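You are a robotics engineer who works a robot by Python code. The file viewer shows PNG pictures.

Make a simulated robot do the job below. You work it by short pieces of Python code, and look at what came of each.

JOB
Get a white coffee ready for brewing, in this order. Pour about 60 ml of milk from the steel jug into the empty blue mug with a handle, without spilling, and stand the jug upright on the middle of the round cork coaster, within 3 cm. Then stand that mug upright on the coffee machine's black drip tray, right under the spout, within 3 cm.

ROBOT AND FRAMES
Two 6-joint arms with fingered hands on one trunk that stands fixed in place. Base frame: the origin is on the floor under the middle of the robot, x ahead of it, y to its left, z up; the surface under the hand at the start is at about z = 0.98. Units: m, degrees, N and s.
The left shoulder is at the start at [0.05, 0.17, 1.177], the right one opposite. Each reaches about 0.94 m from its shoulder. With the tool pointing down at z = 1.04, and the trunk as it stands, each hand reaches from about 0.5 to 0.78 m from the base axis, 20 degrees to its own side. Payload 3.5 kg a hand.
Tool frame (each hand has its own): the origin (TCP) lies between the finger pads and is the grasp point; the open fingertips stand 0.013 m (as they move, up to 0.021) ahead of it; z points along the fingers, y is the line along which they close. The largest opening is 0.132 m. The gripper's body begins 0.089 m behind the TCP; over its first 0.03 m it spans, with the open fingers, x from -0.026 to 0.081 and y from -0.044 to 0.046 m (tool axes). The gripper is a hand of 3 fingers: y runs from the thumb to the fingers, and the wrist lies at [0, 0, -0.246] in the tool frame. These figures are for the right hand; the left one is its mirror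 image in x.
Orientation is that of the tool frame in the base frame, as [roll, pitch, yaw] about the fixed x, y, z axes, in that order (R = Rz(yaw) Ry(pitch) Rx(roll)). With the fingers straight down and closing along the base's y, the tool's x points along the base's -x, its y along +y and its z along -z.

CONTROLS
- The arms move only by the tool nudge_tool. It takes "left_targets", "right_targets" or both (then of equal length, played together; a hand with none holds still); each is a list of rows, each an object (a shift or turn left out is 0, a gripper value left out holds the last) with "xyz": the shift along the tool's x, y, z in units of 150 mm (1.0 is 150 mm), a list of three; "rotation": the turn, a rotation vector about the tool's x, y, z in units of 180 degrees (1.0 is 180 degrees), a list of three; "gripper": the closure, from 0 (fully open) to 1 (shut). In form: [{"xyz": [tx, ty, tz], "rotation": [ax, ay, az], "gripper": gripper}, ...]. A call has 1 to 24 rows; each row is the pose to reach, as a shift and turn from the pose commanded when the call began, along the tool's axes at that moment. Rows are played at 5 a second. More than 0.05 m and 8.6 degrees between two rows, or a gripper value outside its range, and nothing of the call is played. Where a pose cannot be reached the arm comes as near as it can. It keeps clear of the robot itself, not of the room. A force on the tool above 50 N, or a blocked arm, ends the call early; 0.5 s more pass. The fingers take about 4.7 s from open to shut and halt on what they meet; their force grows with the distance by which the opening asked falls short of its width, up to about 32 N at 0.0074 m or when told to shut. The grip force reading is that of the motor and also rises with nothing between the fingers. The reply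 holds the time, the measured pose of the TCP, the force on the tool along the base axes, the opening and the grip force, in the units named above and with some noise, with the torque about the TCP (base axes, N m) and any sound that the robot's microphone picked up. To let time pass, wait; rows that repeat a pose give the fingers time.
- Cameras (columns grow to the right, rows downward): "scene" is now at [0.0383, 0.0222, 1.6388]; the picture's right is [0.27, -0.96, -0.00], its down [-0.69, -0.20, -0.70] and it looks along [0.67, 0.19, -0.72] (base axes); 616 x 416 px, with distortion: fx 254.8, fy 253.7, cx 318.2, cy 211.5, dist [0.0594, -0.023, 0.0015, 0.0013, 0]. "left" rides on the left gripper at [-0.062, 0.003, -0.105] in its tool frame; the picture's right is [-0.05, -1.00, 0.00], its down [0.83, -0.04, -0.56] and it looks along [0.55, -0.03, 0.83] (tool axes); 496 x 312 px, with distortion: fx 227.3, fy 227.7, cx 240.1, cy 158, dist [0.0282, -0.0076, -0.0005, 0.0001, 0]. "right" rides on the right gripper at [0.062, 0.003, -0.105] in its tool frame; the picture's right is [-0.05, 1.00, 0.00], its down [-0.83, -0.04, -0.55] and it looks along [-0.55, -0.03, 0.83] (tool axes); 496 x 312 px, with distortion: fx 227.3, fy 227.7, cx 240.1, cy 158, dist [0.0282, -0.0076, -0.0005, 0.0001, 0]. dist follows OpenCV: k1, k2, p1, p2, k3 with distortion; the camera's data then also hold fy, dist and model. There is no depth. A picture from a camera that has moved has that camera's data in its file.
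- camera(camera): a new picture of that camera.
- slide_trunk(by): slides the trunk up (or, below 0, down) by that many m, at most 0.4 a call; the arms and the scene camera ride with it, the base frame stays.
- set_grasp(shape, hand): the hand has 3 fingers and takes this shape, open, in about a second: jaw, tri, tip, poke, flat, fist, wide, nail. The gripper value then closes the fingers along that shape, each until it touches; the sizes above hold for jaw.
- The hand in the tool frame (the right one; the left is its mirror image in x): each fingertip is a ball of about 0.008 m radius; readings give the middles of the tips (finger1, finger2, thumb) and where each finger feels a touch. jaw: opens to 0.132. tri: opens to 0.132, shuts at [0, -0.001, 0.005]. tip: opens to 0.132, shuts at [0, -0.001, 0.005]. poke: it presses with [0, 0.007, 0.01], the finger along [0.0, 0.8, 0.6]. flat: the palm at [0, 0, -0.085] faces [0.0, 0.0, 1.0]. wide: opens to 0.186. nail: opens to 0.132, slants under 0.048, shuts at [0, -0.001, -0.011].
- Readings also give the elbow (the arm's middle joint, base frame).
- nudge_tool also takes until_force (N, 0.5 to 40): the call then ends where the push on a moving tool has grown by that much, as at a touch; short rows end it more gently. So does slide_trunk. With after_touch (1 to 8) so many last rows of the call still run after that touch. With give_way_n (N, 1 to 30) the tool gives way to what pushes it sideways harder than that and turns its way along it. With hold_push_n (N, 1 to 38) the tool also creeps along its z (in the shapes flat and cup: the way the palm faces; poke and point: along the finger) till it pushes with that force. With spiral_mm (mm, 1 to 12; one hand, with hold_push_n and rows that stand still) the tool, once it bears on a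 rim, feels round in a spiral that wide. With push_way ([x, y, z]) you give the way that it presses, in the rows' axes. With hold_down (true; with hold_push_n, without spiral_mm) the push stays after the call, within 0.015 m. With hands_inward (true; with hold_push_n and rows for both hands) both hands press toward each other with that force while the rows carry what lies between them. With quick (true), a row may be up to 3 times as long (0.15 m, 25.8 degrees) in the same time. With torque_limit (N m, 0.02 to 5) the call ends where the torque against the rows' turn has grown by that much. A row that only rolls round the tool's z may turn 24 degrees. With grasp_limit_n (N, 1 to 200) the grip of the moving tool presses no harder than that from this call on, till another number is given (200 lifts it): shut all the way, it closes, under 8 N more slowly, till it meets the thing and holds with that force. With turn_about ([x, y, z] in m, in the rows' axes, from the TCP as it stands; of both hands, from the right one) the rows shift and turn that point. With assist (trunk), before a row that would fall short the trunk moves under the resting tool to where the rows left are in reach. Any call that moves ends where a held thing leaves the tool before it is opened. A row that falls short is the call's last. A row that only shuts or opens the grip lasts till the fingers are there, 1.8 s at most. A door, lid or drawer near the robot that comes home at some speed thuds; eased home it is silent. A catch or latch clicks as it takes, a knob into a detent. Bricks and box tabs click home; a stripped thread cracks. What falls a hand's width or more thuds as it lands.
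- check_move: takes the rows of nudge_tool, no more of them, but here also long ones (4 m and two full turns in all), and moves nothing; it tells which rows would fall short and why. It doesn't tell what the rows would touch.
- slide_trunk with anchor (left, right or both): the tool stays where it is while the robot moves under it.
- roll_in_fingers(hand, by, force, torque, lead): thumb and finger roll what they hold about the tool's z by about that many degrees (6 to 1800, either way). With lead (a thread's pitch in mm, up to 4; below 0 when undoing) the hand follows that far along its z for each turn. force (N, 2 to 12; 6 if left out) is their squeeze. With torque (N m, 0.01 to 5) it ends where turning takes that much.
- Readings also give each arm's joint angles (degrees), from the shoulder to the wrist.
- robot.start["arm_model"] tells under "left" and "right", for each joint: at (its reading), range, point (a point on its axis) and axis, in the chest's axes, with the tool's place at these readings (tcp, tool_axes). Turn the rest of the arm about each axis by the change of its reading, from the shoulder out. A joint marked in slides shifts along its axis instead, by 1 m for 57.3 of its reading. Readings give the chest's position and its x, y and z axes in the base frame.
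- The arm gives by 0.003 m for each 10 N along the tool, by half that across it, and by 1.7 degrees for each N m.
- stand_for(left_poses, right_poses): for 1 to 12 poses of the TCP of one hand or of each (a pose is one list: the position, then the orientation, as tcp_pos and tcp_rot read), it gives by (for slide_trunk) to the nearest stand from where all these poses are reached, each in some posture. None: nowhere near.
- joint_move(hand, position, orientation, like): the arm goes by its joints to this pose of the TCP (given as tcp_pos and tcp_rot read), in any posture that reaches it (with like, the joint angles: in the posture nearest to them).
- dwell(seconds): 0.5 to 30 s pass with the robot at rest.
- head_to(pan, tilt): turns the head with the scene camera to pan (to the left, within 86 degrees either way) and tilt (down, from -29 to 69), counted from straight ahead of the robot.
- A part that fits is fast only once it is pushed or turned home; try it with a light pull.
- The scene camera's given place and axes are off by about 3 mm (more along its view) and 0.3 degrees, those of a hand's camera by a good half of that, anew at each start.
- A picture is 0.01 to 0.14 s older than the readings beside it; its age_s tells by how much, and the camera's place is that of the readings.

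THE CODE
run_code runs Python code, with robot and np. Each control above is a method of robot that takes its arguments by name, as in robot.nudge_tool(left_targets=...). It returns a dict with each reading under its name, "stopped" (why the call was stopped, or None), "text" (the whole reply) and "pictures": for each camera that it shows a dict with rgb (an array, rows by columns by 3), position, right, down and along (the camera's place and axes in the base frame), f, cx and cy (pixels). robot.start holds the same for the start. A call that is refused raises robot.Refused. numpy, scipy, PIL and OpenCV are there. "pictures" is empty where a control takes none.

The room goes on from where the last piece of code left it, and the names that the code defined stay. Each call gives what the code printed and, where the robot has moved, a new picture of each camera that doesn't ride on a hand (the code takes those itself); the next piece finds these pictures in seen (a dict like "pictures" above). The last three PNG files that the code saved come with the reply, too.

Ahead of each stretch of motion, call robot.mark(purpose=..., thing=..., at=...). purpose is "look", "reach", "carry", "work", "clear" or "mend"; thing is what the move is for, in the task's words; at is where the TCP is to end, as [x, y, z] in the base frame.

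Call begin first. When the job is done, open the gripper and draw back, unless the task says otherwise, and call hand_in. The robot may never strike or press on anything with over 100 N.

Request:
begin()

```text
The code runs in /workdir/runs/start0.
time: 0.0
left_tcp_pos: [0.6829, 0.169, 1.2185]
left_tcp_rot: [-179.9, -0.1, -180.0]
left_ft_force: [0.7, 0.2, 0.3]
left_ft_torque: [0.02, -0.02, 0.01]
left_finger_gap: 0.1318
left_grip_force: 0.1
left_shape: jaw
left_fingertips: [[-0.0111, 0.0749, 0.0046], [0.0116, 0.0736, 0.0048], [-0.0002, -0.075, 0.0046]]
left_joint angles: [0.0, 114.5, 0.0, 15.8, 0.0, -114.5, 90.0]
left_elbow: [0.589, 0.1689, 1.4235]
right_tcp_pos: [0.6834, -0.1713, 1.2179]
right_tcp_rot: [180.0, 0.0, -180.0]
right_ft_force: [0.4, 0.9, -0.6]
right_ft_torque: [0.01, 0.0, 0.03]
right_finger_gap: 0.132
right_grip_force: 0.0
right_shape: jaw
right_fingertips: [[0.0125, 0.0742, 0.0046], [-0.0125, 0.0732, 0.0049], [0.0003, -0.0753, 0.0043]]
right_joint angles: [0.0, 114.6, 0.0, 15.8, 0.0, -114.6, -90.0]
right_elbow: [0.5901, -0.1686, 1.4248]
trunk travel left (down, up): [-0.662, 0.048]
chest position: [-0.0001, 0.0006, 1.1757]
chest axes: [[1.0, 0.0, -0.0004], [0.0, 1.0, 0.0], [0.0004, 0.0, 1.0]]
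head pan, tilt: [15.9, 45.7]
at 0 s; pictures: scene
```

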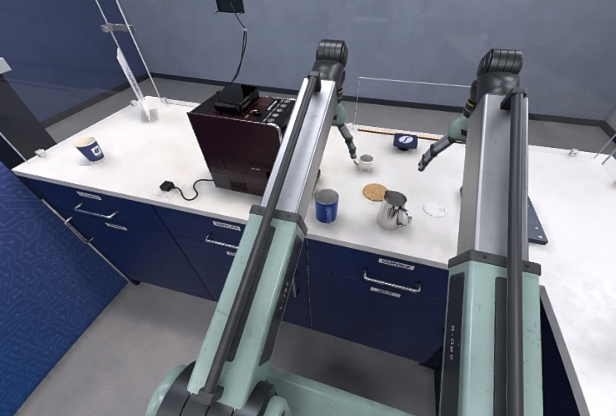

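```python
import cv2, json
from PIL import Image
print(robot.start.keys())
print(json.dumps(robot.start['arm_model'], default=lambda o: np.array(o).tolist()))
def save(p,name,scale=2,box=None):
    im=Image.fromarray(np.asarray(p['rgb']).astype(np.uint8))
    if box: im=im.crop(box)
    im=im.resize((im.width*scale,im.height*scale),Image.BICUBIC); im.save(name)
P={}
for c in ['scene','left','right']:
    r=robot.camera(camera=c); P[c]=r['pictures'][c]
    print(c,{k:v for k,v in P[c].items() if k!='rgb'})
save(P['scene'],'s.png',5,(170,70,470,260))
save(P['left'],'l.png',3);save(P['right'],'r.png',3)
P0=dict(P)
```

```text
dict_keys(['stopped', 'text', 'time', 'left_tcp_pos', 'left_tcp_rot', 'left_ft_force', 'left_ft_torque', 'left_finger_gap', 'left_grip_force', 'left_shape', 'left_fingertips', 'left_joint angles', 'left_elbow', 'right_tcp_pos', 'right_tcp_rot', 'right_ft_force', 'right_ft_torque', 'right_finger_gap', 'right_grip_force', 'right_shape', 'right_fingertips', 'right_joint angles', 'right_elbow', 'trunk travel left (down, up)', 'chest position', 'chest axes', 'head pan, tilt', 'pictures', 'arm_model'])
{"left": {"at": [0.0, 114.54, 0.01, 15.76, 0.0, -114.53, 90.0], "range": [[-107.0, 107.0], [38.0, 138.0], [0.0, 0.0], [0.0, 16.0], [-164.0, 164.0], [-115.0, 115.0], [-172.0, 172.0]], "point": [[0.0496, 0.17, -0.1293], [0.0495, 0.17, 0.0007], [0.3224, 0.17, 0.1254], [0.5908, 0.17, 0.2481], [0.5908, 0.17, 0.2481], [0.6817, 0.17, 0.2896], [0.6818, 0.17, 0.2246]], "axis": [[-0.0004, 0.0, 1.0], [0.0, -1.0, 0.0], [0.0, 0.0, 0.0], [0.9095, 0.0, 0.4156], [-0.9095, 0.0, -0.4156], [0.0, -1.0, 0.0], [-0.0005, 0.0, 1.0]], "slides": [false, false, false, true, false, false, false], "tcp": [0.6818, 0.17, 0.0433], "tool_axes": [[-1.0, 0.0, -0.0005], [0.0, 1.0, 0.0], [0.0005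, 0.0, -1.0]]}, "right": {"at": [0.0, 114.6, 0.0, 15.79, 0.0, -114.59, -90.0], "range": [[-107.0, 107.0], [38.0, 138.0], [0.0, 0.0], [0.0, 16.0], [-164.0, 164.0], [-115.0, 115.0], [-172.0, 172.0]], "point": [[0.0496, -0.17, -0.1293], [0.0495, -0.17, 0.0007], [0.3222, -0.17, 0.1257], [0.5909, -0.17, 0.2488], [0.5909, -0.17, 0.2488], [0.6818, -0.17, 0.2905], [0.6818, -0.17, 0.2255]], "axis": [[0.0004, 0.0, -1.0], [0.0, -1.0, 0.0], [0.0, 0.0, 0.0], [0.9091, 0.0, 0.4166], [0.9091, 0.0, 0.4166], [0.0, -1.0, 0.0], [0.0004, 0.0, -1.0]], "slides": [false, false, false, true, false, false, false], "tcp": [0.6819, -0.17, 0.0441], "tool_axes": [[-1.0, 0.0001, -0.0004], [0.0001, 1.0, 0.0], [0.0004, 0.0, -1.0]]}}
scene {'position': array([0.0383, 0.0222, 1.6388]), 'right': array([ 2.744e-01, -9.616e-01, -1.000e-04]), 'down': array([-0.6888, -0.1964, -0.6978]), 'along': array([ 0.671 ,  0.1915, -0.7162]), 'f': 254.8, 'cx': 318.2, 'cy': 211.5, 'fy': 253.7, 'dist': array([ 0.0594, -0.023 ,  0.0015,  0.0013,  0.    ]), 'model': 'radial', 'age_s': 0.039}
left {'position': array([0.7433, 0.172 , 1.323 ]), 'right': array([ 0.0512, -0.9987, -0.0022]), 'down': array([-0.8304, -0.0438,  0.5555]), 'along': array([-0.5548, -0.0266, -0.8315]), 'f': 227.3, 'cx': 240.1, 'cy': 158.0, 'fy': 227.7, 'dist': array([ 0.0282, -0.0076, -0.0005,  0.0001,  0.    ]), 'model': 'radial', 'age_s': 0.018}
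right {'position': array([ 0.6219, -0.1663,  1.3232]), 'right': array([5.360e-02, 9.985e-01, 7.000e-04]), 'down': array([ 0.8299, -0.045 ,  0.5562]), 'along': array([ 0.5554, -0.0291, -0.831 ]), 'f': 227.3, 'cx': 240.1, 'cy': 158.0, 'fy': 227.7, 'dist': array([ 0.0282, -0.0076, -0.0005,  0.0001,  0.    ]), 'model': 'radial', 'age_s': 0.043}
at 0 s; pictures: s.png, l.png, r.png
```

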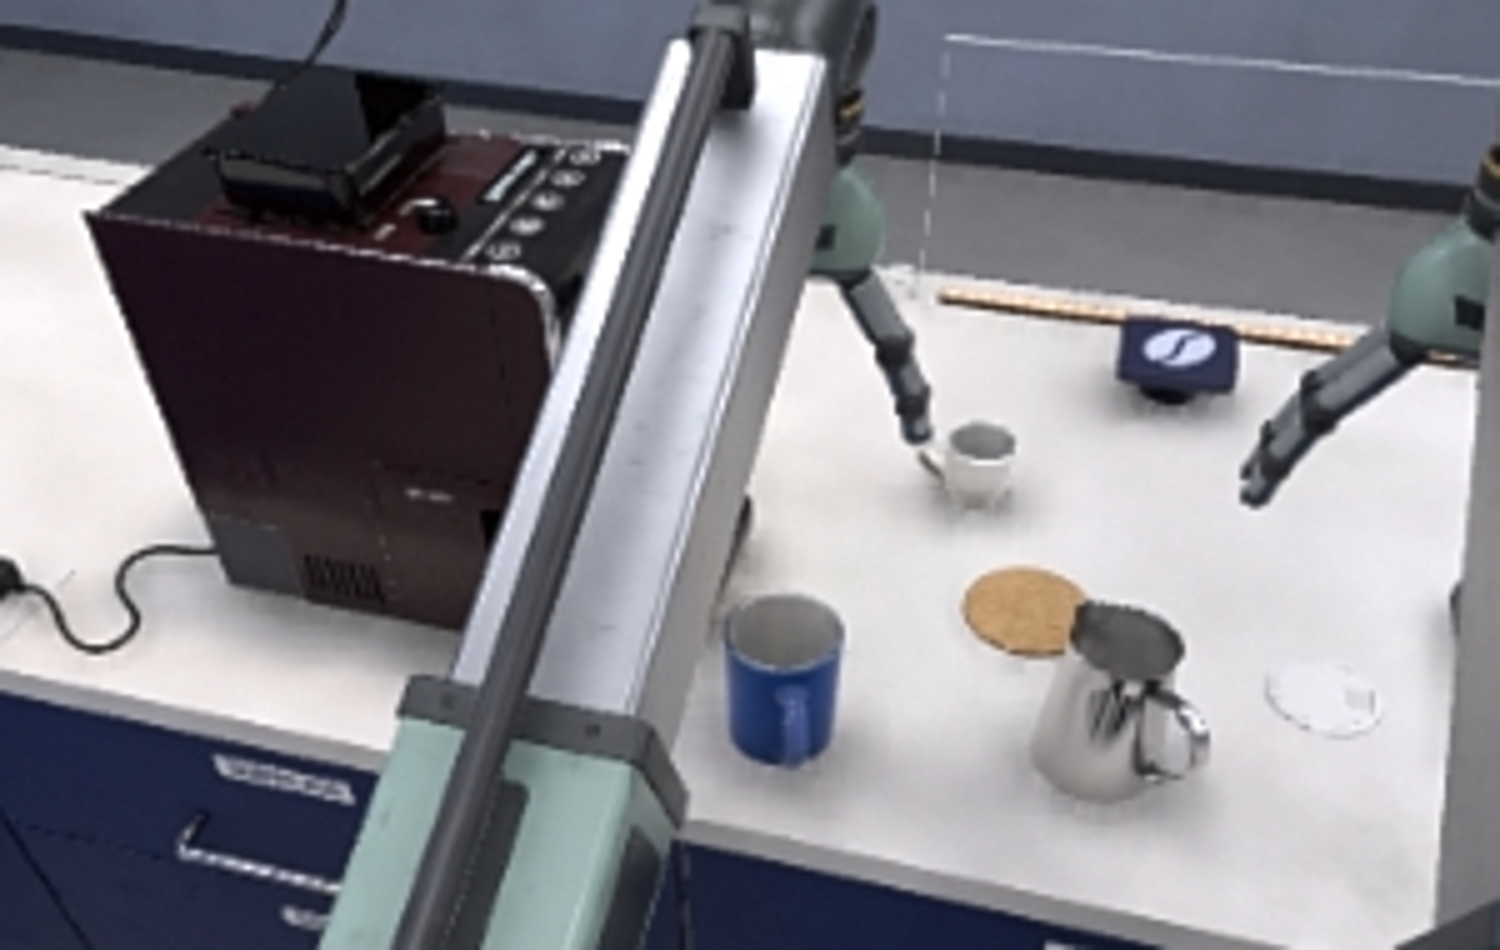

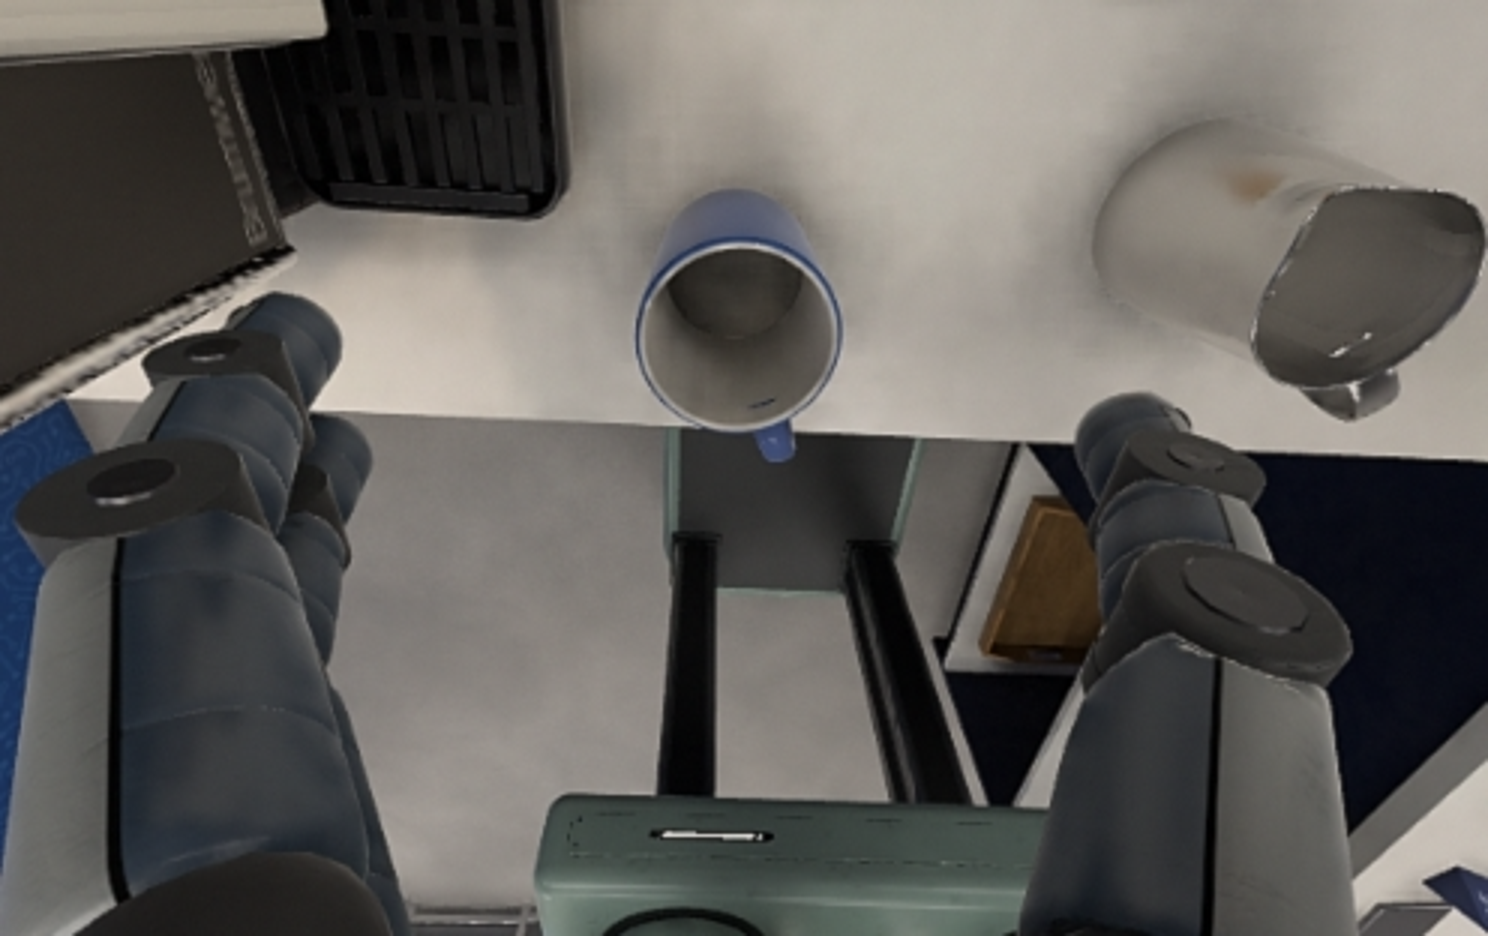

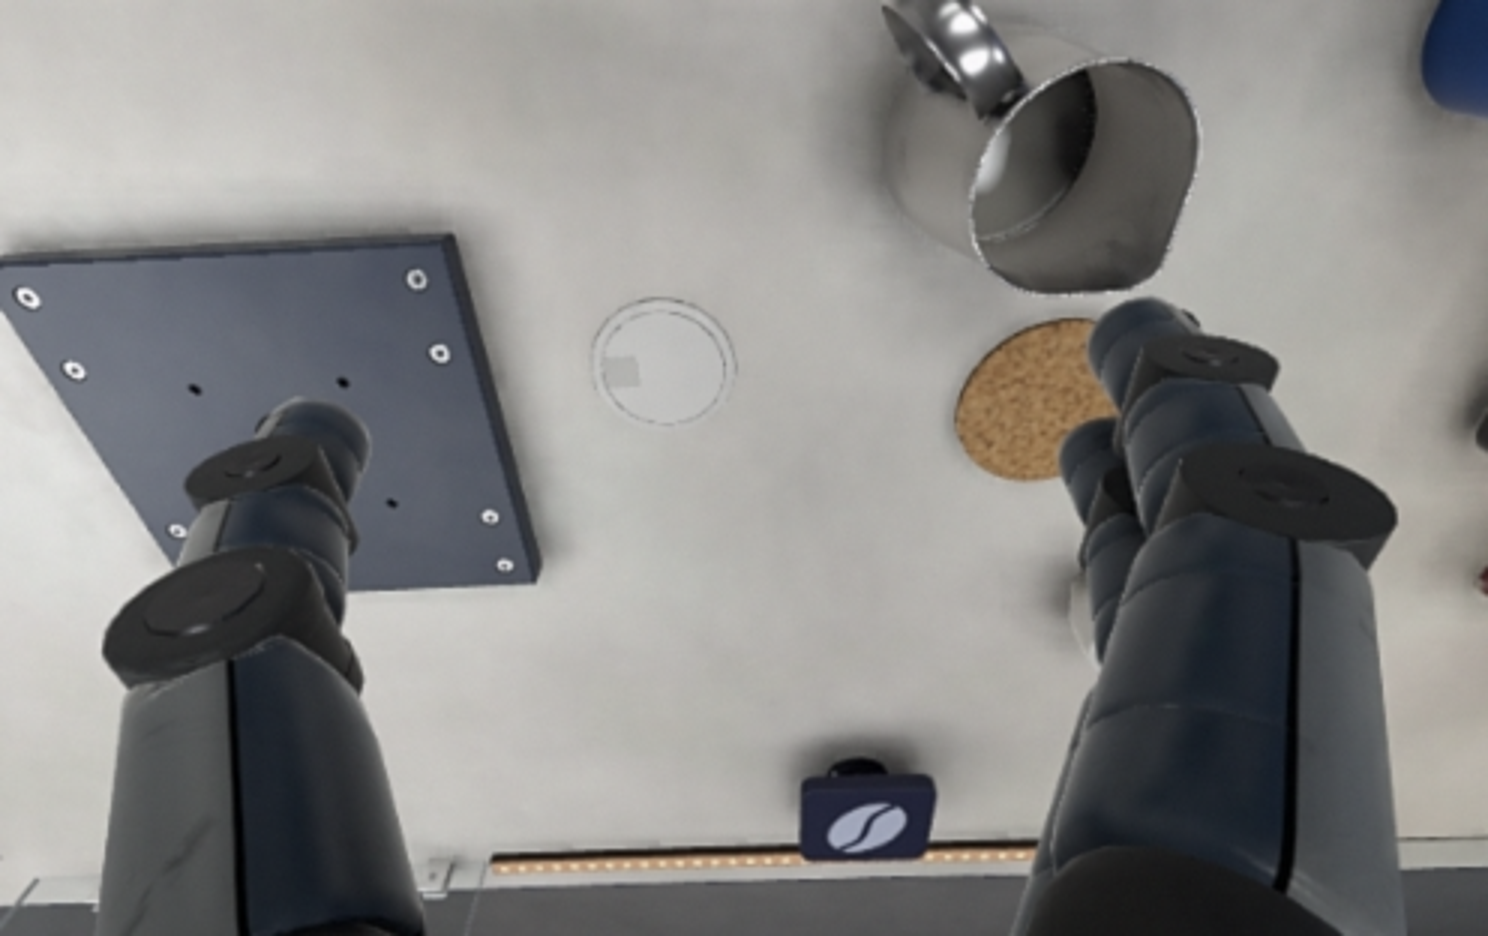

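```python
from scipy.spatial.transform import Rotation as Rot
def K(p): return np.array([[p['f'],0,p['cx']],[0,p.get('fy',p['f']),p['cy']],[0,0,1.]])
def Rc(p):
    M=np.array([p['right'],p['down'],p['along']]).T
    u,s,vt=np.linalg.svd(M); return u@vt
def ray(p,u,v):
    n=cv2.undistortPoints(np.array([[[u,v]]],float),K(p),np.array(p['dist'],float))[0,0]
    d=Rc(p)@np.array([n[0],n[1],1]); return np.array(p['position']),d/np.linalg.norm(d)
def onz(p,u,v,z):
    o,d=ray(p,u,v); return o+d*(z-o[2])/d[2]
def proj(p,X):
    X=np.atleast_2d(np.array(X,float)); Xc=(X-p['position'])@Rc(p)
    return cv2.projectPoints(Xc,np.zeros(3),np.zeros(3),K(p),np.array(p['dist'],float))[0][:,0]
def tri(*obs):
    A=np.zeros((3,3));b=np.zeros(3);rs=[ray(*o) for o in obs]
    for o,d in rs:
        M=np.eye(3)-np.outer(d,d);A+=M;b+=M@o
    X=np.linalg.solve(A,b)
    return X,[np.linalg.norm(np.cross(X-o,d)) for o,d in rs]
def avg(c,n=6):
    ps=[robot.camera(camera=c)['pictures'][c] for i in range(n)]
    p=dict(ps[-1]); p['rgb']=np.mean([q['rgb'] for q in ps],0)
    for k in ['position','right','down','along']: p[k]=np.mean([q[k] for q in ps],0)
    return p
from PIL import ImageDraw
def zoom(p,name,box,scale=8,pts=None,gamma=1,grid=10):
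    a=(np.clip(np.asarray(p['rgb'])/255.,0,1)**gamma*255).astype(np.uint8)
    im=Image.fromarray(a).crop(box); im=im.resize((im.width*scale,im.height*scale),Image.BICUBIC)
    d=ImageDraw.Draw(im)
    for u in range(-(-box[0]//grid)*grid,box[2],grid):
        x=(u-box[0]+.5)*scale; d.line([x,0,x,8],fill='red'); d.text((x+2,8),str(u),fill='red')
    for v in range(-(-box[1]//grid)*grid,box[3],grid):
        y=(v-box[1]+.5)*scale; d.line([0,y,8,y],fill='red'); d.text((10,y-4),str(v),fill='red')
    if pts is not None:
        for u,v in proj(p,pts):
            x=(u-box[0]+.5)*scale;y=(v-box[1]+.5)*scale; d.ellipse([x-1.5,y-1.5,x+1.5,y+1.5],fill='lime')
    im.save(name)
def Z(box,scale): return lambda x,y:(x/scale+box[0]-.5,y/scale+box[1]-.5)
np.set_printoptions(precision=4,suppress=True)
P0={c:avg(c) for c in ['scene','left','right']}
zoom(P0['scene'],'s.png',(300,145,450,240),10)
zoom(P0['left'],'l.png',(346,20,496,150),8)
zoom(P0['right'],'r.png',(270,0,420,170),7)
```

```text
at 0 s; pictures: s.png, l.png, r.png
```

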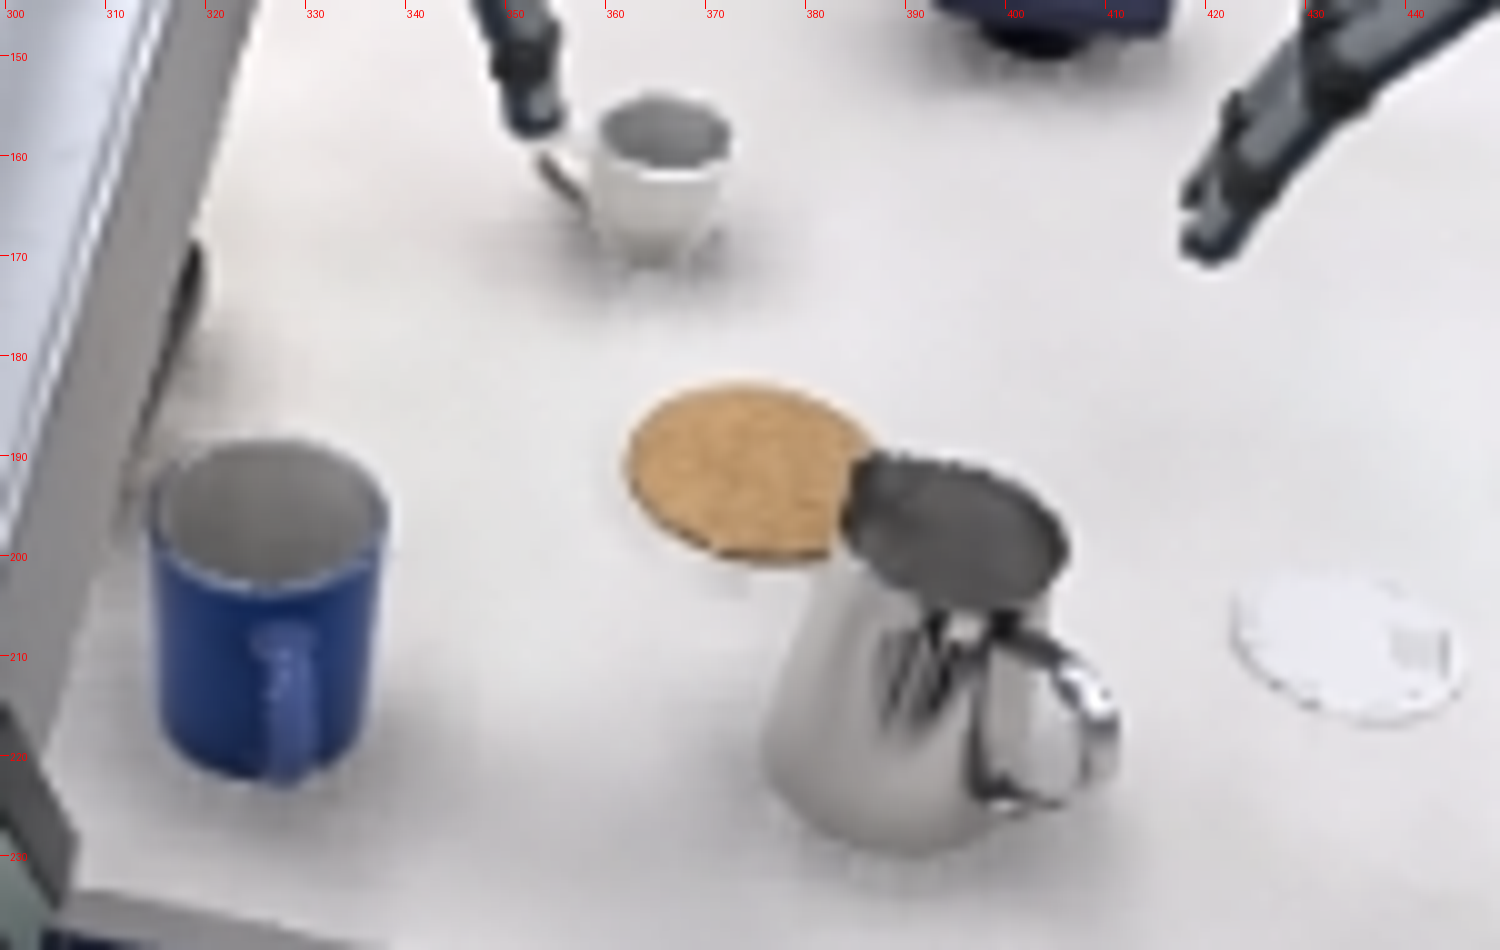

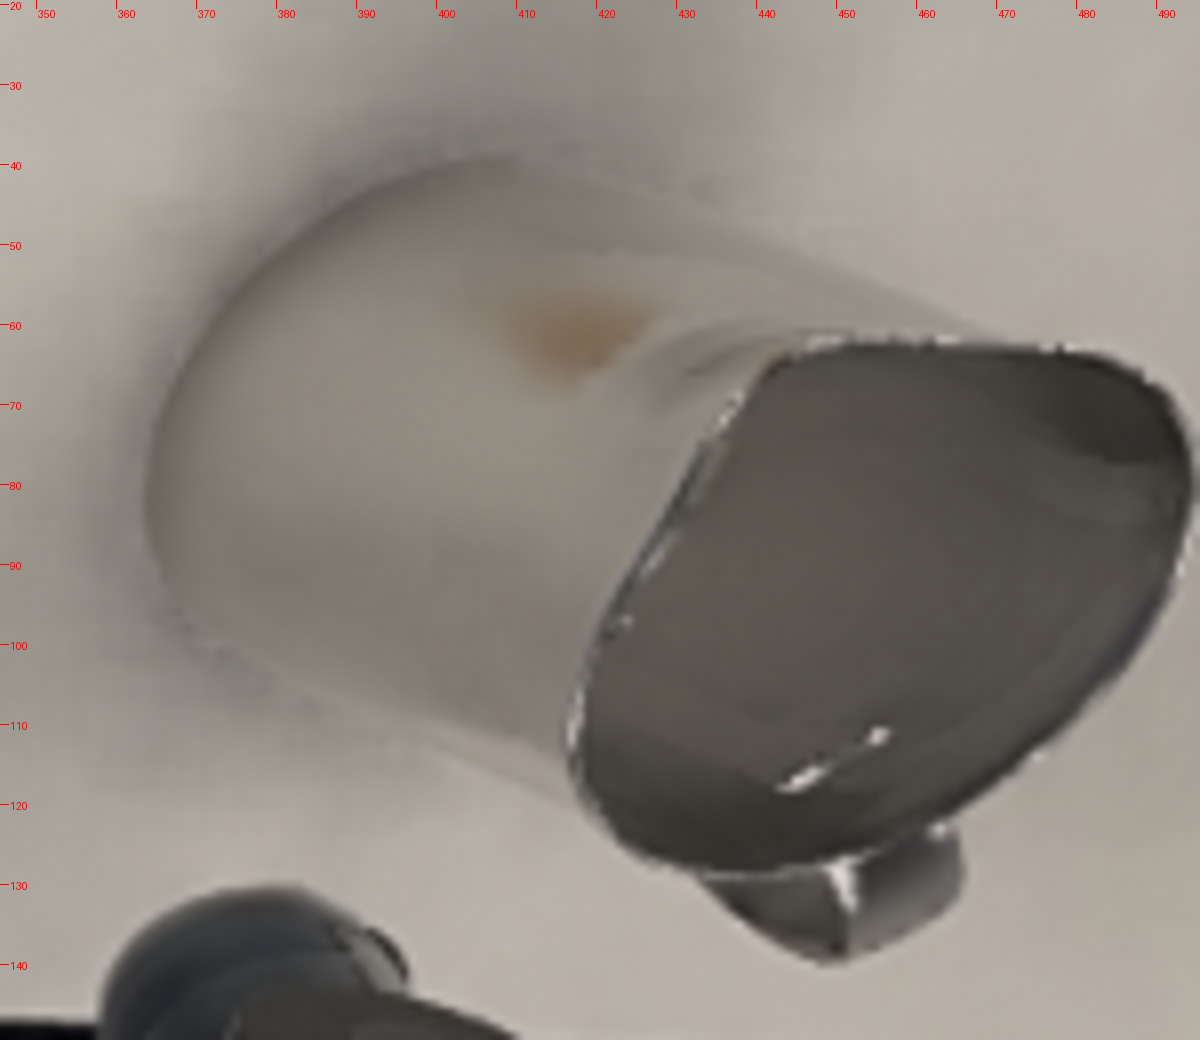

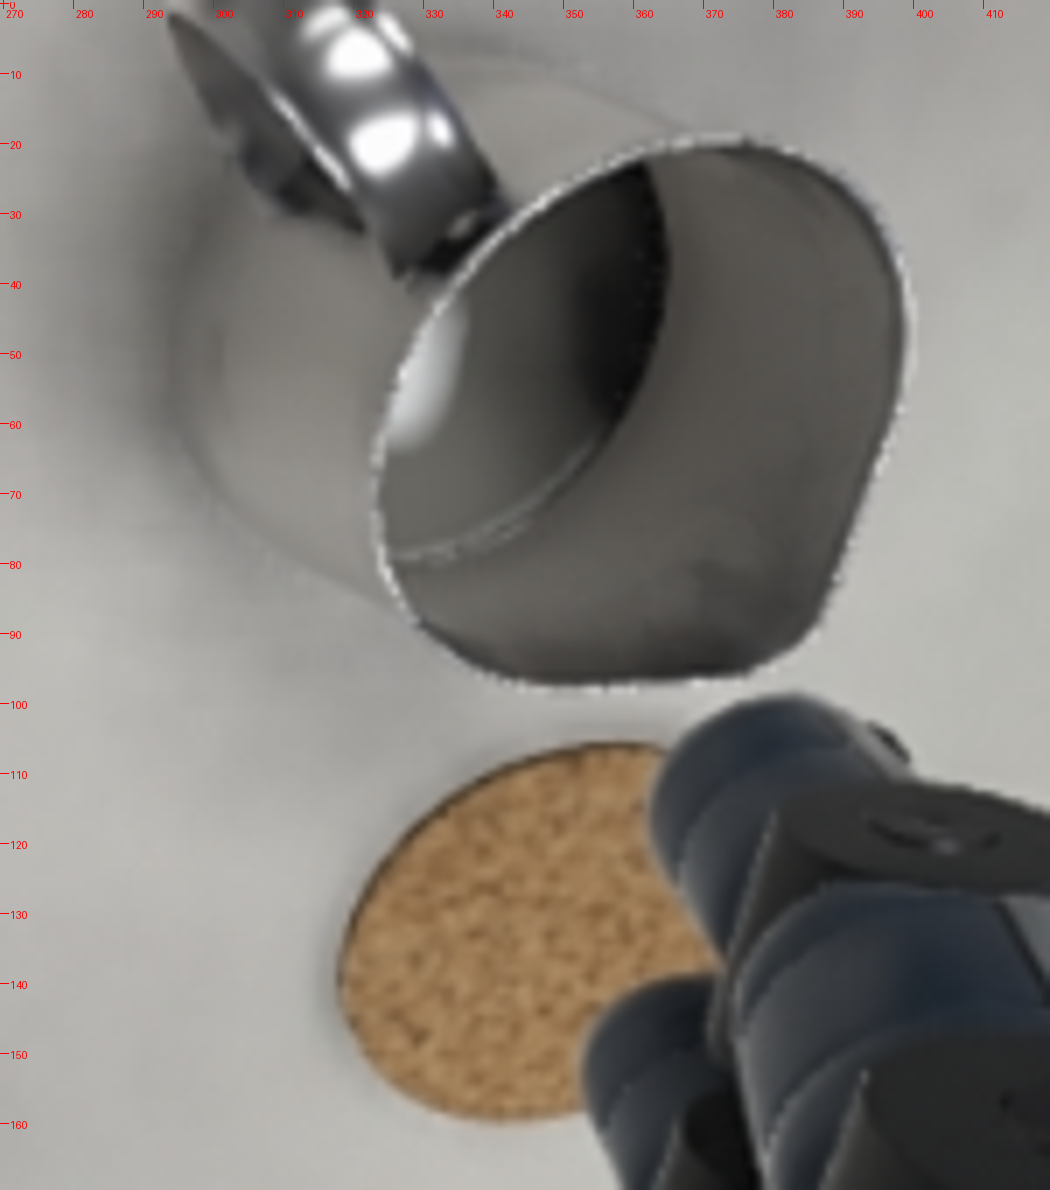

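```python
from scipy.optimize import least_squares
S,L,Rr=P0['scene'],P0['left'],P0['right']
zs=Z((300,145),10); zl=Z((346,20),8); zr=Z((270,0),7); z3=Z((0,0),3)
def fitcircle(obs,z0,fixz=False):
    rays=[ray(p,*uv) for p,uvs in obs for uv in uvs]
    O=np.array([r[0] for r in rays]);D=np.array([r[1] for r in rays])
    def pts(z): return O+D*((z-O[:,2])/D[:,2])[:,None]
    c=pts(z0).mean(0)
    def f(x):
        z=z0 if fixz else x[2]
        return np.linalg.norm(pts(z)[:,:2]-x[:2],axis=1)-x[3]
    s=least_squares(f,[c[0],c[1],z0,.04]); return s.x,np.sqrt(np.mean(s.fun**2))
coS=[zs(*a) for a in [(626,462),(650,413),(700,388),(750,383),(810,396),(860,428),(660,520),(720,548),(780,555)]]
coR=[zr(*a) for a in [(341,985),(370,900),(440,812),(530,760),(620,745),(370,1065),(440,1110),(520,1120),(580,1110)]]
print('coaster',fitcircle([(S,coS),(Rr,coR)],.98))
gS=[zs(*a) for a in [(1230,620),(1255,672),(1310,708),(1380,725),(1440,710),(1468,668),(1430,610),(1390,588)]]
gR=[z3(*a) for a in [(592,358),(610,315),(660,297),(715,318),(737,365),(715,410),(668,426),(612,402)]]
print('grommet',fitcircle([(S,gS),(Rr,gR)],.98))
mS=[zs(*a) for a in [(147,515),(180,462),(268,437),(350,462),(390,520),(355,572),(270,594),(185,570)]]
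mL=[z3(*a) for a in [(636,335),(665,268),(740,238),(812,268),(843,333),(815,400),(740,433),(665,402)]]
print('mug rim',fitcircle([(S,mS),(L,mL)],1.08))
jR=[zr(*a) for a in [(378,490),(400,370),(470,265),(560,185),(660,145),(740,138),(830,170),(890,240),(910,330),(385,570),(430,635)]]
jL=[zl(*a) for a in [(572,740),(590,820),(660,866),(750,876),(850,858),(950,815),(1060,735),(1150,630),(1192,490),(1170,390),(1100,352)]]
jS=[zs(*a) for a in [(1070,550),(1050,505),(1000,473),(1045,590),(990,610),(920,600),(870,570)]]
print('jug rim',fitcircle([(Rr,jR),(L,jL)],1.08),fitcircle([(Rr,jR),(L,jL),(S,jS)],1.08))
print('spout',tri((Rr,*zr(797,655)),(L,*zl(778,355))),tri((Rr,*zr(797,655)),(L,*zl(778,355)),(S,*zs(862,457))))
bL=[zl(*a) for a in [(145,490),(170,385),(240,285),(330,205),(420,168),(500,155),(160,580)]]
bS=[zs(*a) for a in [(762,760),(790,812),(850,847),(910,857),(970,838)]]
bR=[zr(*a) for a in [(168,380),(180,280),(215,190),(195,470)]]
print('jug base',fitcircle([(L,bL),(S,bS),(Rr,bR)],.98))
iR=[zr(*a) for a in [(645,165),(668,260),(655,350),(610,440),(540,510),(460,550),(390,562)]]
for z in [.98,.99,1.0,1.01,1.02,1.03,1.04]: print('inner',fitcircle([(Rr,iR)],z,True))
zoom(P0['left'],'l.png',(0,0,300,170),5,gamma=.6)
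zoom(P0['scene'],'s.png',(180,70,340,220),8,gamma=.6)
zoom(P0['right'],'r.png',(396,0,496,312),4,gamma=.6)
```

```text
coaster (array([0.8098, 0.0102, 0.9896, 0.0519]), np.float64(0.0030366488358140684))
grommet (array([ 0.7766, -0.2022,  0.9835,  0.0384]), np.float64(0.002489030759035225))
mug rim (array([0.6402, 0.1634, 1.0784, 0.0389]), np.float64(0.002097075972636957))
jug rim (array([ 0.6732, -0.0535,  1.089 ,  0.0346]), np.float64(0.0008515802908256166)) (array([ 0.6741, -0.052 ,  1.0907,  0.0345]), np.float64(0.0020344822391121075))
spout (array([ 0.7054, -0.0228,  1.0895]), [np.float64(0.0005796107366042822), np.float64(0.0005796107366043237)]) (array([ 0.706 , -0.0197,  1.0899]), [np.float64(0.0030256027598825628), np.float64(0.0020402233342107085), np.float64(0.004025809904599781)])
jug base (array([ 0.6725, -0.0504,  0.9915,  0.0462]), np.float64(0.002108744752828573))
inner (array([ 0.6786, -0.0427,  0.98  ,  0.0417]), np.float64(0.0001405866915893235))
inner (array([ 0.677 , -0.0463,  0.9454,  0.0405]), np.float64(0.00013649034268621316))
inner (array([ 0.6753, -0.0499,  0.9989,  0.0392]), np.float64(0.00013239399386519852))
inner (array([ 0.6737, -0.0535,  1.0283,  0.038 ]), np.float64(0.00012829764504858175))
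inner (array([ 0.672 , -0.0571,  1.02  ,  0.0368]), np.float64(0.00012420129623429225))
inner (array([ 0.6704, -0.0607,  1.03  ,  0.0356]), np.float64(0.00012010494740130956))
inner (array([ 0.6687, -0.0643,  0.9249,  0.0344]), np.float64(0.0001160085987922237))
at 0 s; pictures: l.png, s.png, r.png
```

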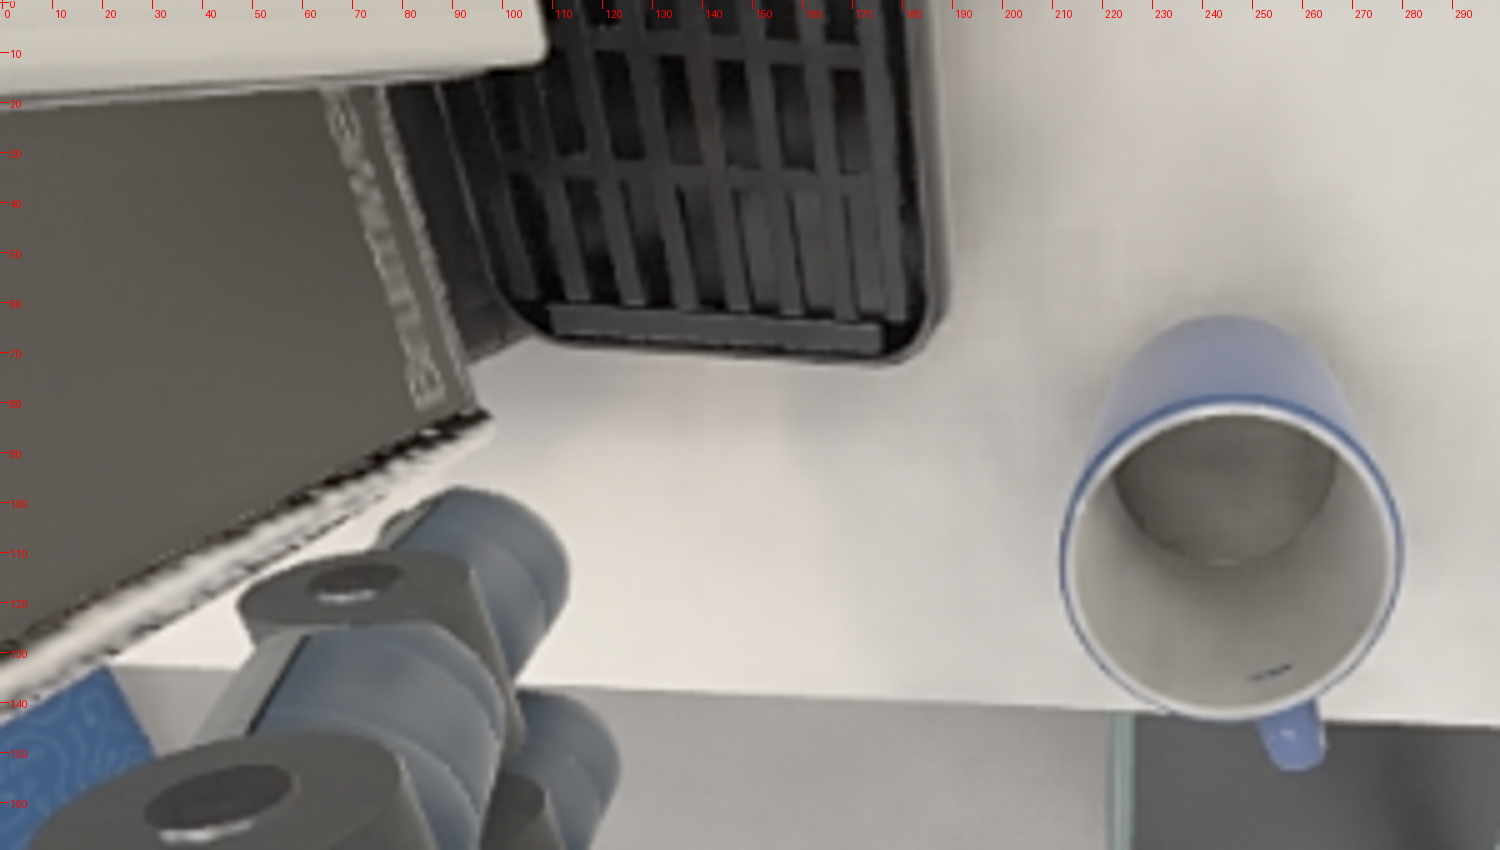

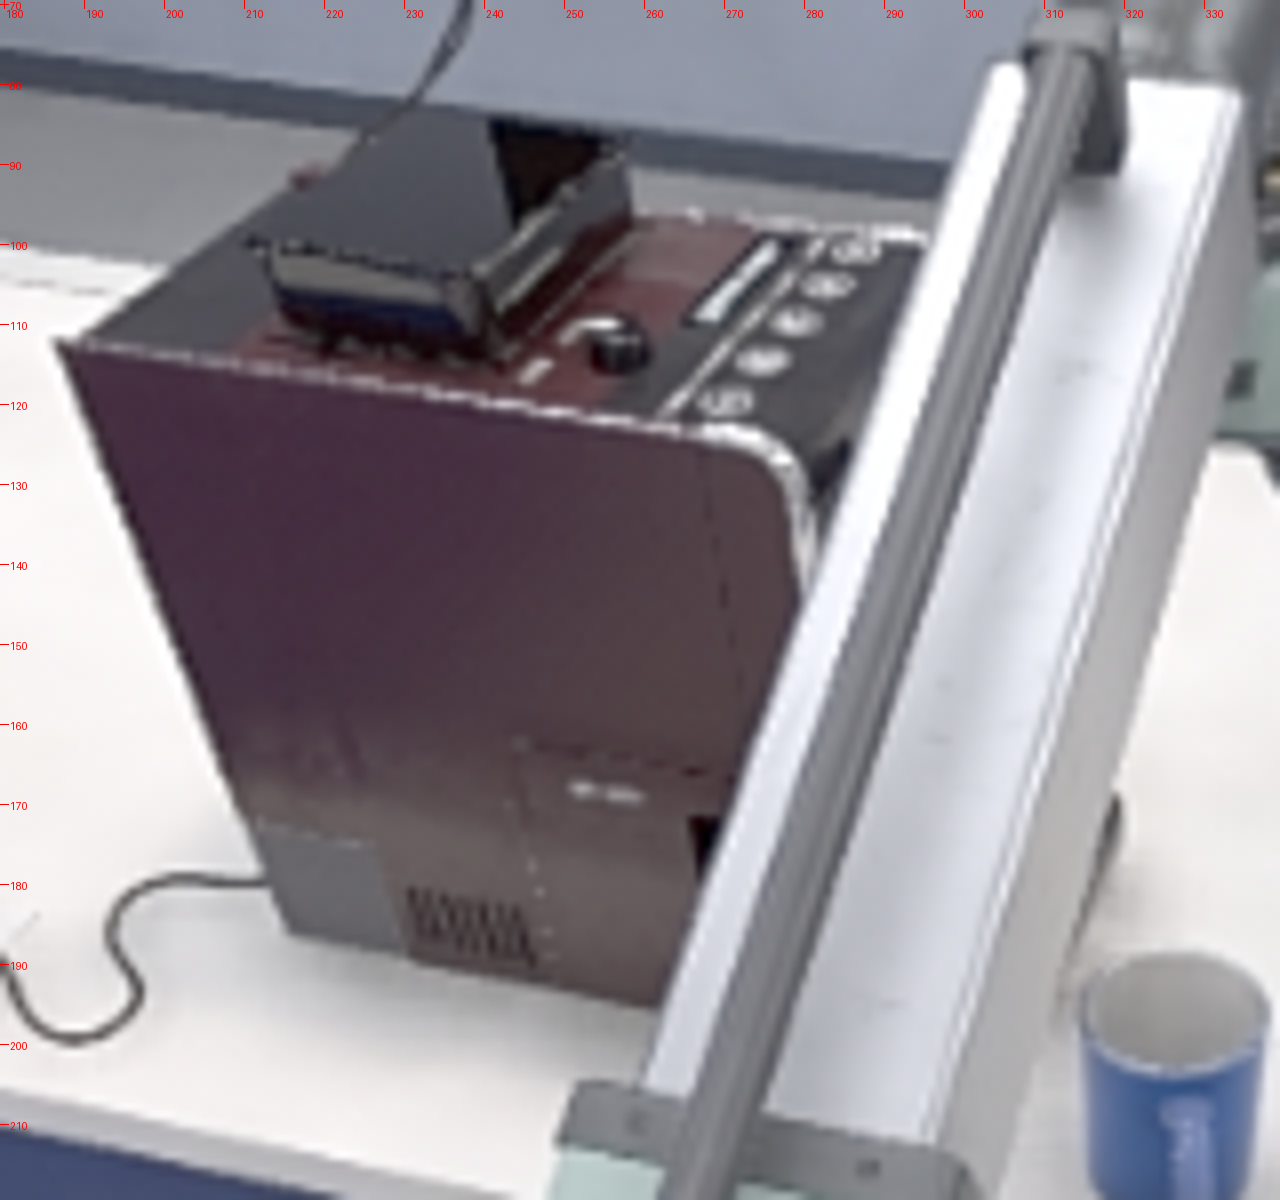

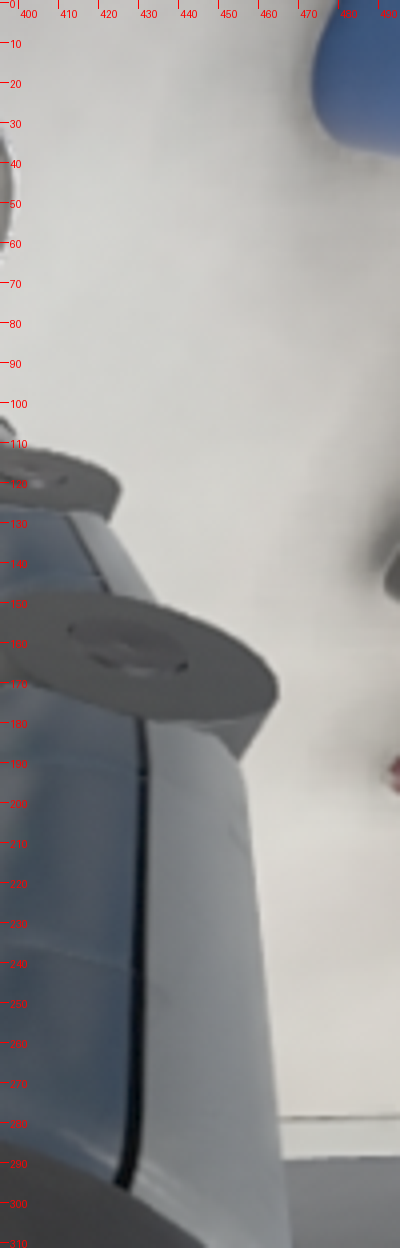

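```python
z5=Z((0,0),5); z8=Z((180,70),8)
# small rotation correction of the scene camera from shared circles
def corr(p,w,t=(0,0,0)):
    q=dict(p); M=Rot.from_rotvec(w).as_matrix()
    for k in ['right','down','along']: q[k]=M@p[k]
    q['position']=p['position']+np.array(t); return q
mL=[z5(*a) for a in [(1060,560),(1080,480),(1150,415),(1235,395),(1320,415),(1385,478),(1405,552),(1385,635),(1330,692),(1230,722),(1140,700),(1080,635)]]
def cres(obs,c):
    out=[]
    for p,uvs in obs:
        for uv in uvs:
            X=onz(p,*uv,c[2]); out.append((np.linalg.norm(X[:2]-c[:2])-c[3])/np.linalg.norm(X-p['position'])*p['f']/.5)
    return out
def f(x):
    s=corr(S,x[:3],x[3:6]);l=corr(L,x[6:9],x[9:12]);r=corr(Rr,x[12:15],x[15:18]);c=x[18:].reshape(-1,4)
    o=cres([(s,coS),(r,coR)],c[0])+cres([(s,gS),(r,gR)],c[1])+cres([(s,mS),(l,mL)],c[2])+cres([(s,jS),(l,jL),(r,jR)],c[3])+cres([(s,bS),(l,bL),(r,bR)],c[4])
    o+=list((proj(s,[0.683,0.094,1.214])[0]-zs(532,110))/1.)
    o+=list(x[:3]/.005)+list(x[3:6]/.003)+list(x[6:9]/.003)+list(x[9:12]/.0018)+list(x[12:15]/.003)+list(x[15:18]/.0018)
    return np.array(o)
x0=np.r_[np.zeros(18),[.81,.01,.985,.05, .777,-.2,.98,.038, .64,.163,1.078,.039, .673,-.053,1.089,.035, .673,-.053,.985,.044]]
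sol=least_squares(f,x0,x_scale=.003); x=sol.x
print(x[:18].reshape(3,6)); print(x[18:].reshape(-1,4), np.sqrt(np.mean(sol.fun**2)))
SC=x[:6].copy()
S1=corr(S,x[:3],x[3:6]);L1=corr(L,x[6:9],x[9:12]);R1=corr(Rr,x[12:15],x[15:18])
print('spout',tri((R1,*zr(797,655)),(L1,*zl(778,355)),(S1,*zs(862,457))))
for z in [1.03,1.045,1.06]: print('mug handle',z,onz(L1,*z5(1303,768),z),onz(S1,*zs(290,720),z))
print('jug handle corner',tri((R1,*zr(168,12)),(S1,*zs(1118,740))), tri((L1,*zl(835,965)),(S1,*zs(1085,740))))
for z in [1.06,1.07,1.08]: print('jug handle root',onz(R1,*zr(395,275),z),onz(R1,*zr(505,195),z),onz(R1,*zr(275,90),z),onz(R1,*zr(400,10),z))
print('table edge',onz(L1,*z5(600,688),.98),onz(L1,*z5(1450,725),.98),onz(S1,*zs(200,912),.98))
print('cup',onz(S1,*zs(655,250),.98),onz(S1,*zs(665,135),1.03))
for z in [1.0,1.01,1.02,1.03]: print('tray',z,onz(L1,*z5(550,343),z),onz(L1,*z5(890,365),z),onz(L1,*z5(935,290),z),onz(L1,*z5(908,5),z),onz(S1,*zs(195,243),z))
print('machine base',onz(S1,*z8(287,932),.98),onz(S1,*z8(655,1007),.98))
for z in [1.1,1.12,1.14,1.16]: print('front',z,onz(L1,*z5(490,415),z),onz(L1,*z5(380,90),z),onz(L1,*z5(548,58),z))
for z in [1.26,1.28,1.3,1.32]: print('top',z,onz(S1,*z8(55,340),z),onz(S1,*z8(740,430),z),onz(S1,*z8(915,235),z))
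mb=[z5(*a) for a in [(1113,465),(1135,520),(1180,555),(1225,565),(1280,550),(1320,510),(1337,460)]]
for z in [.98,.985,.99,.995]: print('mug bottom',z,fitcircle([(L1,mb)],z,True))
mi=[z5(*a) for a in [(1075,560),(1100,480),(1160,430),(1235,415),(1310,432),(1368,485),(1388,555)]]
print(fitcircle([(L1,mi)],x[28],True))
```

```text
[[-0.0008  0.0023 -0.0049 -0.0002 -0.0024 -0.0013]
 [-0.0001 -0.0012  0.001   0.0009  0.0001 -0.0009]
 [ 0.001  -0.0006 -0.     -0.0007  0.0003  0.0015]]
[[ 0.8122  0.008   0.9847  0.0503]
 [ 0.778  -0.2053  0.979   0.039 ]
 [ 0.6407  0.1604  1.0742  0.0399]
 [ 0.6741 -0.0524  1.0888  0.0349]
 [ 0.6743 -0.0524  0.9805  0.0428]] 0.48585299887336386
spout (array([ 0.7058, -0.0218,  1.0882]), [np.float64(0.001089465032018739), np.float64(0.0009019879115808546), np.float64(0.0014282581024068416)])
mug handle 1.03 [0.5603 0.1326 1.03  ] [0.5924 0.1401 1.03  ]
mug handle 1.045 [0.5698 0.1346 1.045 ] [0.5788 0.1372 1.045 ]
mug handle 1.06 [0.5792 0.1367 1.06  ] [0.5651 0.1342 1.06  ]
jug handle corner (array([ 0.6232, -0.1126,  1.0607]), [np.float64(0.0024421079942835958), np.float64(0.0024421079942835854)]) (array([ 0.6152, -0.0992,  1.0668]), [np.float64(0.0005375054879622901), np.float64(0.0005375054879622613)])
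jug handle root [ 0.6559 -0.0788  1.06  ] [ 0.6467 -0.0648  1.06  ] [ 0.632  -0.0992  1.06  ] [ 0.624  -0.0834  1.06  ]
jug handle root [ 0.6546 -0.0821  1.07  ] [ 0.6457 -0.0686  1.07  ] [ 0.6316 -0.1017  1.07  ] [ 0.6239 -0.0865  1.07  ]
jug handle root [ 0.6533 -0.0854  1.08  ] [ 0.6448 -0.0725  1.08  ] [ 0.6312 -0.1042  1.08  ] [ 0.6238 -0.0896  1.08  ]
table edge [0.5479 0.3672 0.98  ] [0.5492 0.0767 0.98  ] [0.546  0.1575 0.98  ]
cup [0.9472 0.0671 0.98  ] [0.9583 0.0714 1.03  ]
tray 1.0 [0.6644 0.3435 1.    ] [0.6641 0.2536 1.    ] [0.6837 0.2399 1.    ] [0.7441 0.241  1.    ] [0.8735 0.2502 1.    ]
tray 1.01 [0.6669 0.3381 1.01  ] [0.6666 0.2511 1.01  ] [0.6855 0.2378 1.01  ] [0.7441 0.2389 1.01  ] [0.8604 0.2466 1.01  ]
tray 1.02 [0.6693 0.3328 1.02  ] [0.6691 0.2485 1.02  ] [0.6874 0.2357 1.02  ] [0.7441 0.2367 1.02  ] [0.8473 0.243  1.02  ]
tray 1.03 [0.6718 0.3275 1.03  ] [0.6716 0.246  1.03  ] [0.6893 0.2336 1.03  ] [0.7441 0.2346 1.03  ] [0.8342 0.2394 1.03  ]
machine base [0.6784 0.6208 0.98  ] [0.6766 0.4241 0.98  ]
front 1.1 [0.6753 0.3051 1.1   ] [0.7274 0.3072 1.1   ] [0.7336 0.2786 1.1   ]
front 1.12 [0.6815 0.2931 1.12  ] [0.7289 0.295  1.12  ] [0.7345 0.269  1.12  ]
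front 1.14 [0.6877 0.2812 1.14  ] [0.7304 0.2829 1.14  ] [0.7355 0.2594 1.14  ]
front 1.16 [0.6939 0.2692 1.16  ] [0.7319 0.2707 1.16  ] [0.7364 0.2498 1.16  ]
top 1.26 [0.7101 0.6518 1.26  ] [0.7188 0.3584 1.26  ] [0.9084 0.3538 1.26  ]
top 1.28 [0.6745 0.6183 1.28  ] [0.6828 0.3405 1.28  ] [0.8623 0.3361 1.28  ]
top 1.3 [0.6389 0.5848 1.3   ] [0.6467 0.3225 1.3   ] [0.8162 0.3184 1.3   ]
top 1.32 [0.6033 0.5514 1.32  ] [0.6106 0.3046 1.32  ] [0.7701 0.3007 1.32  ]
mug bottom 0.98 (array([0.6377, 0.1606, 0.98  , 0.0338]), np.float64(0.00012745333279896598))
mug bottom 0.985 (array([0.6392, 0.1608, 0.9856, 0.0333]), np.float64(0.0001255906129532627))
mug bottom 0.99 (array([0.6408, 0.1609, 0.99  , 0.0329]), np.float64(0.0001237278931307759))
mug bottom 0.995 (array([0.6423, 0.1611, 0.995 , 0.0324]), np.float64(0.00012186517320653947))
(array([0.6404, 0.1606, 1.084 , 0.0363]), np.float64(0.00019569364082857457))
at 0 s; pictures: none, as the robot has not moved
```

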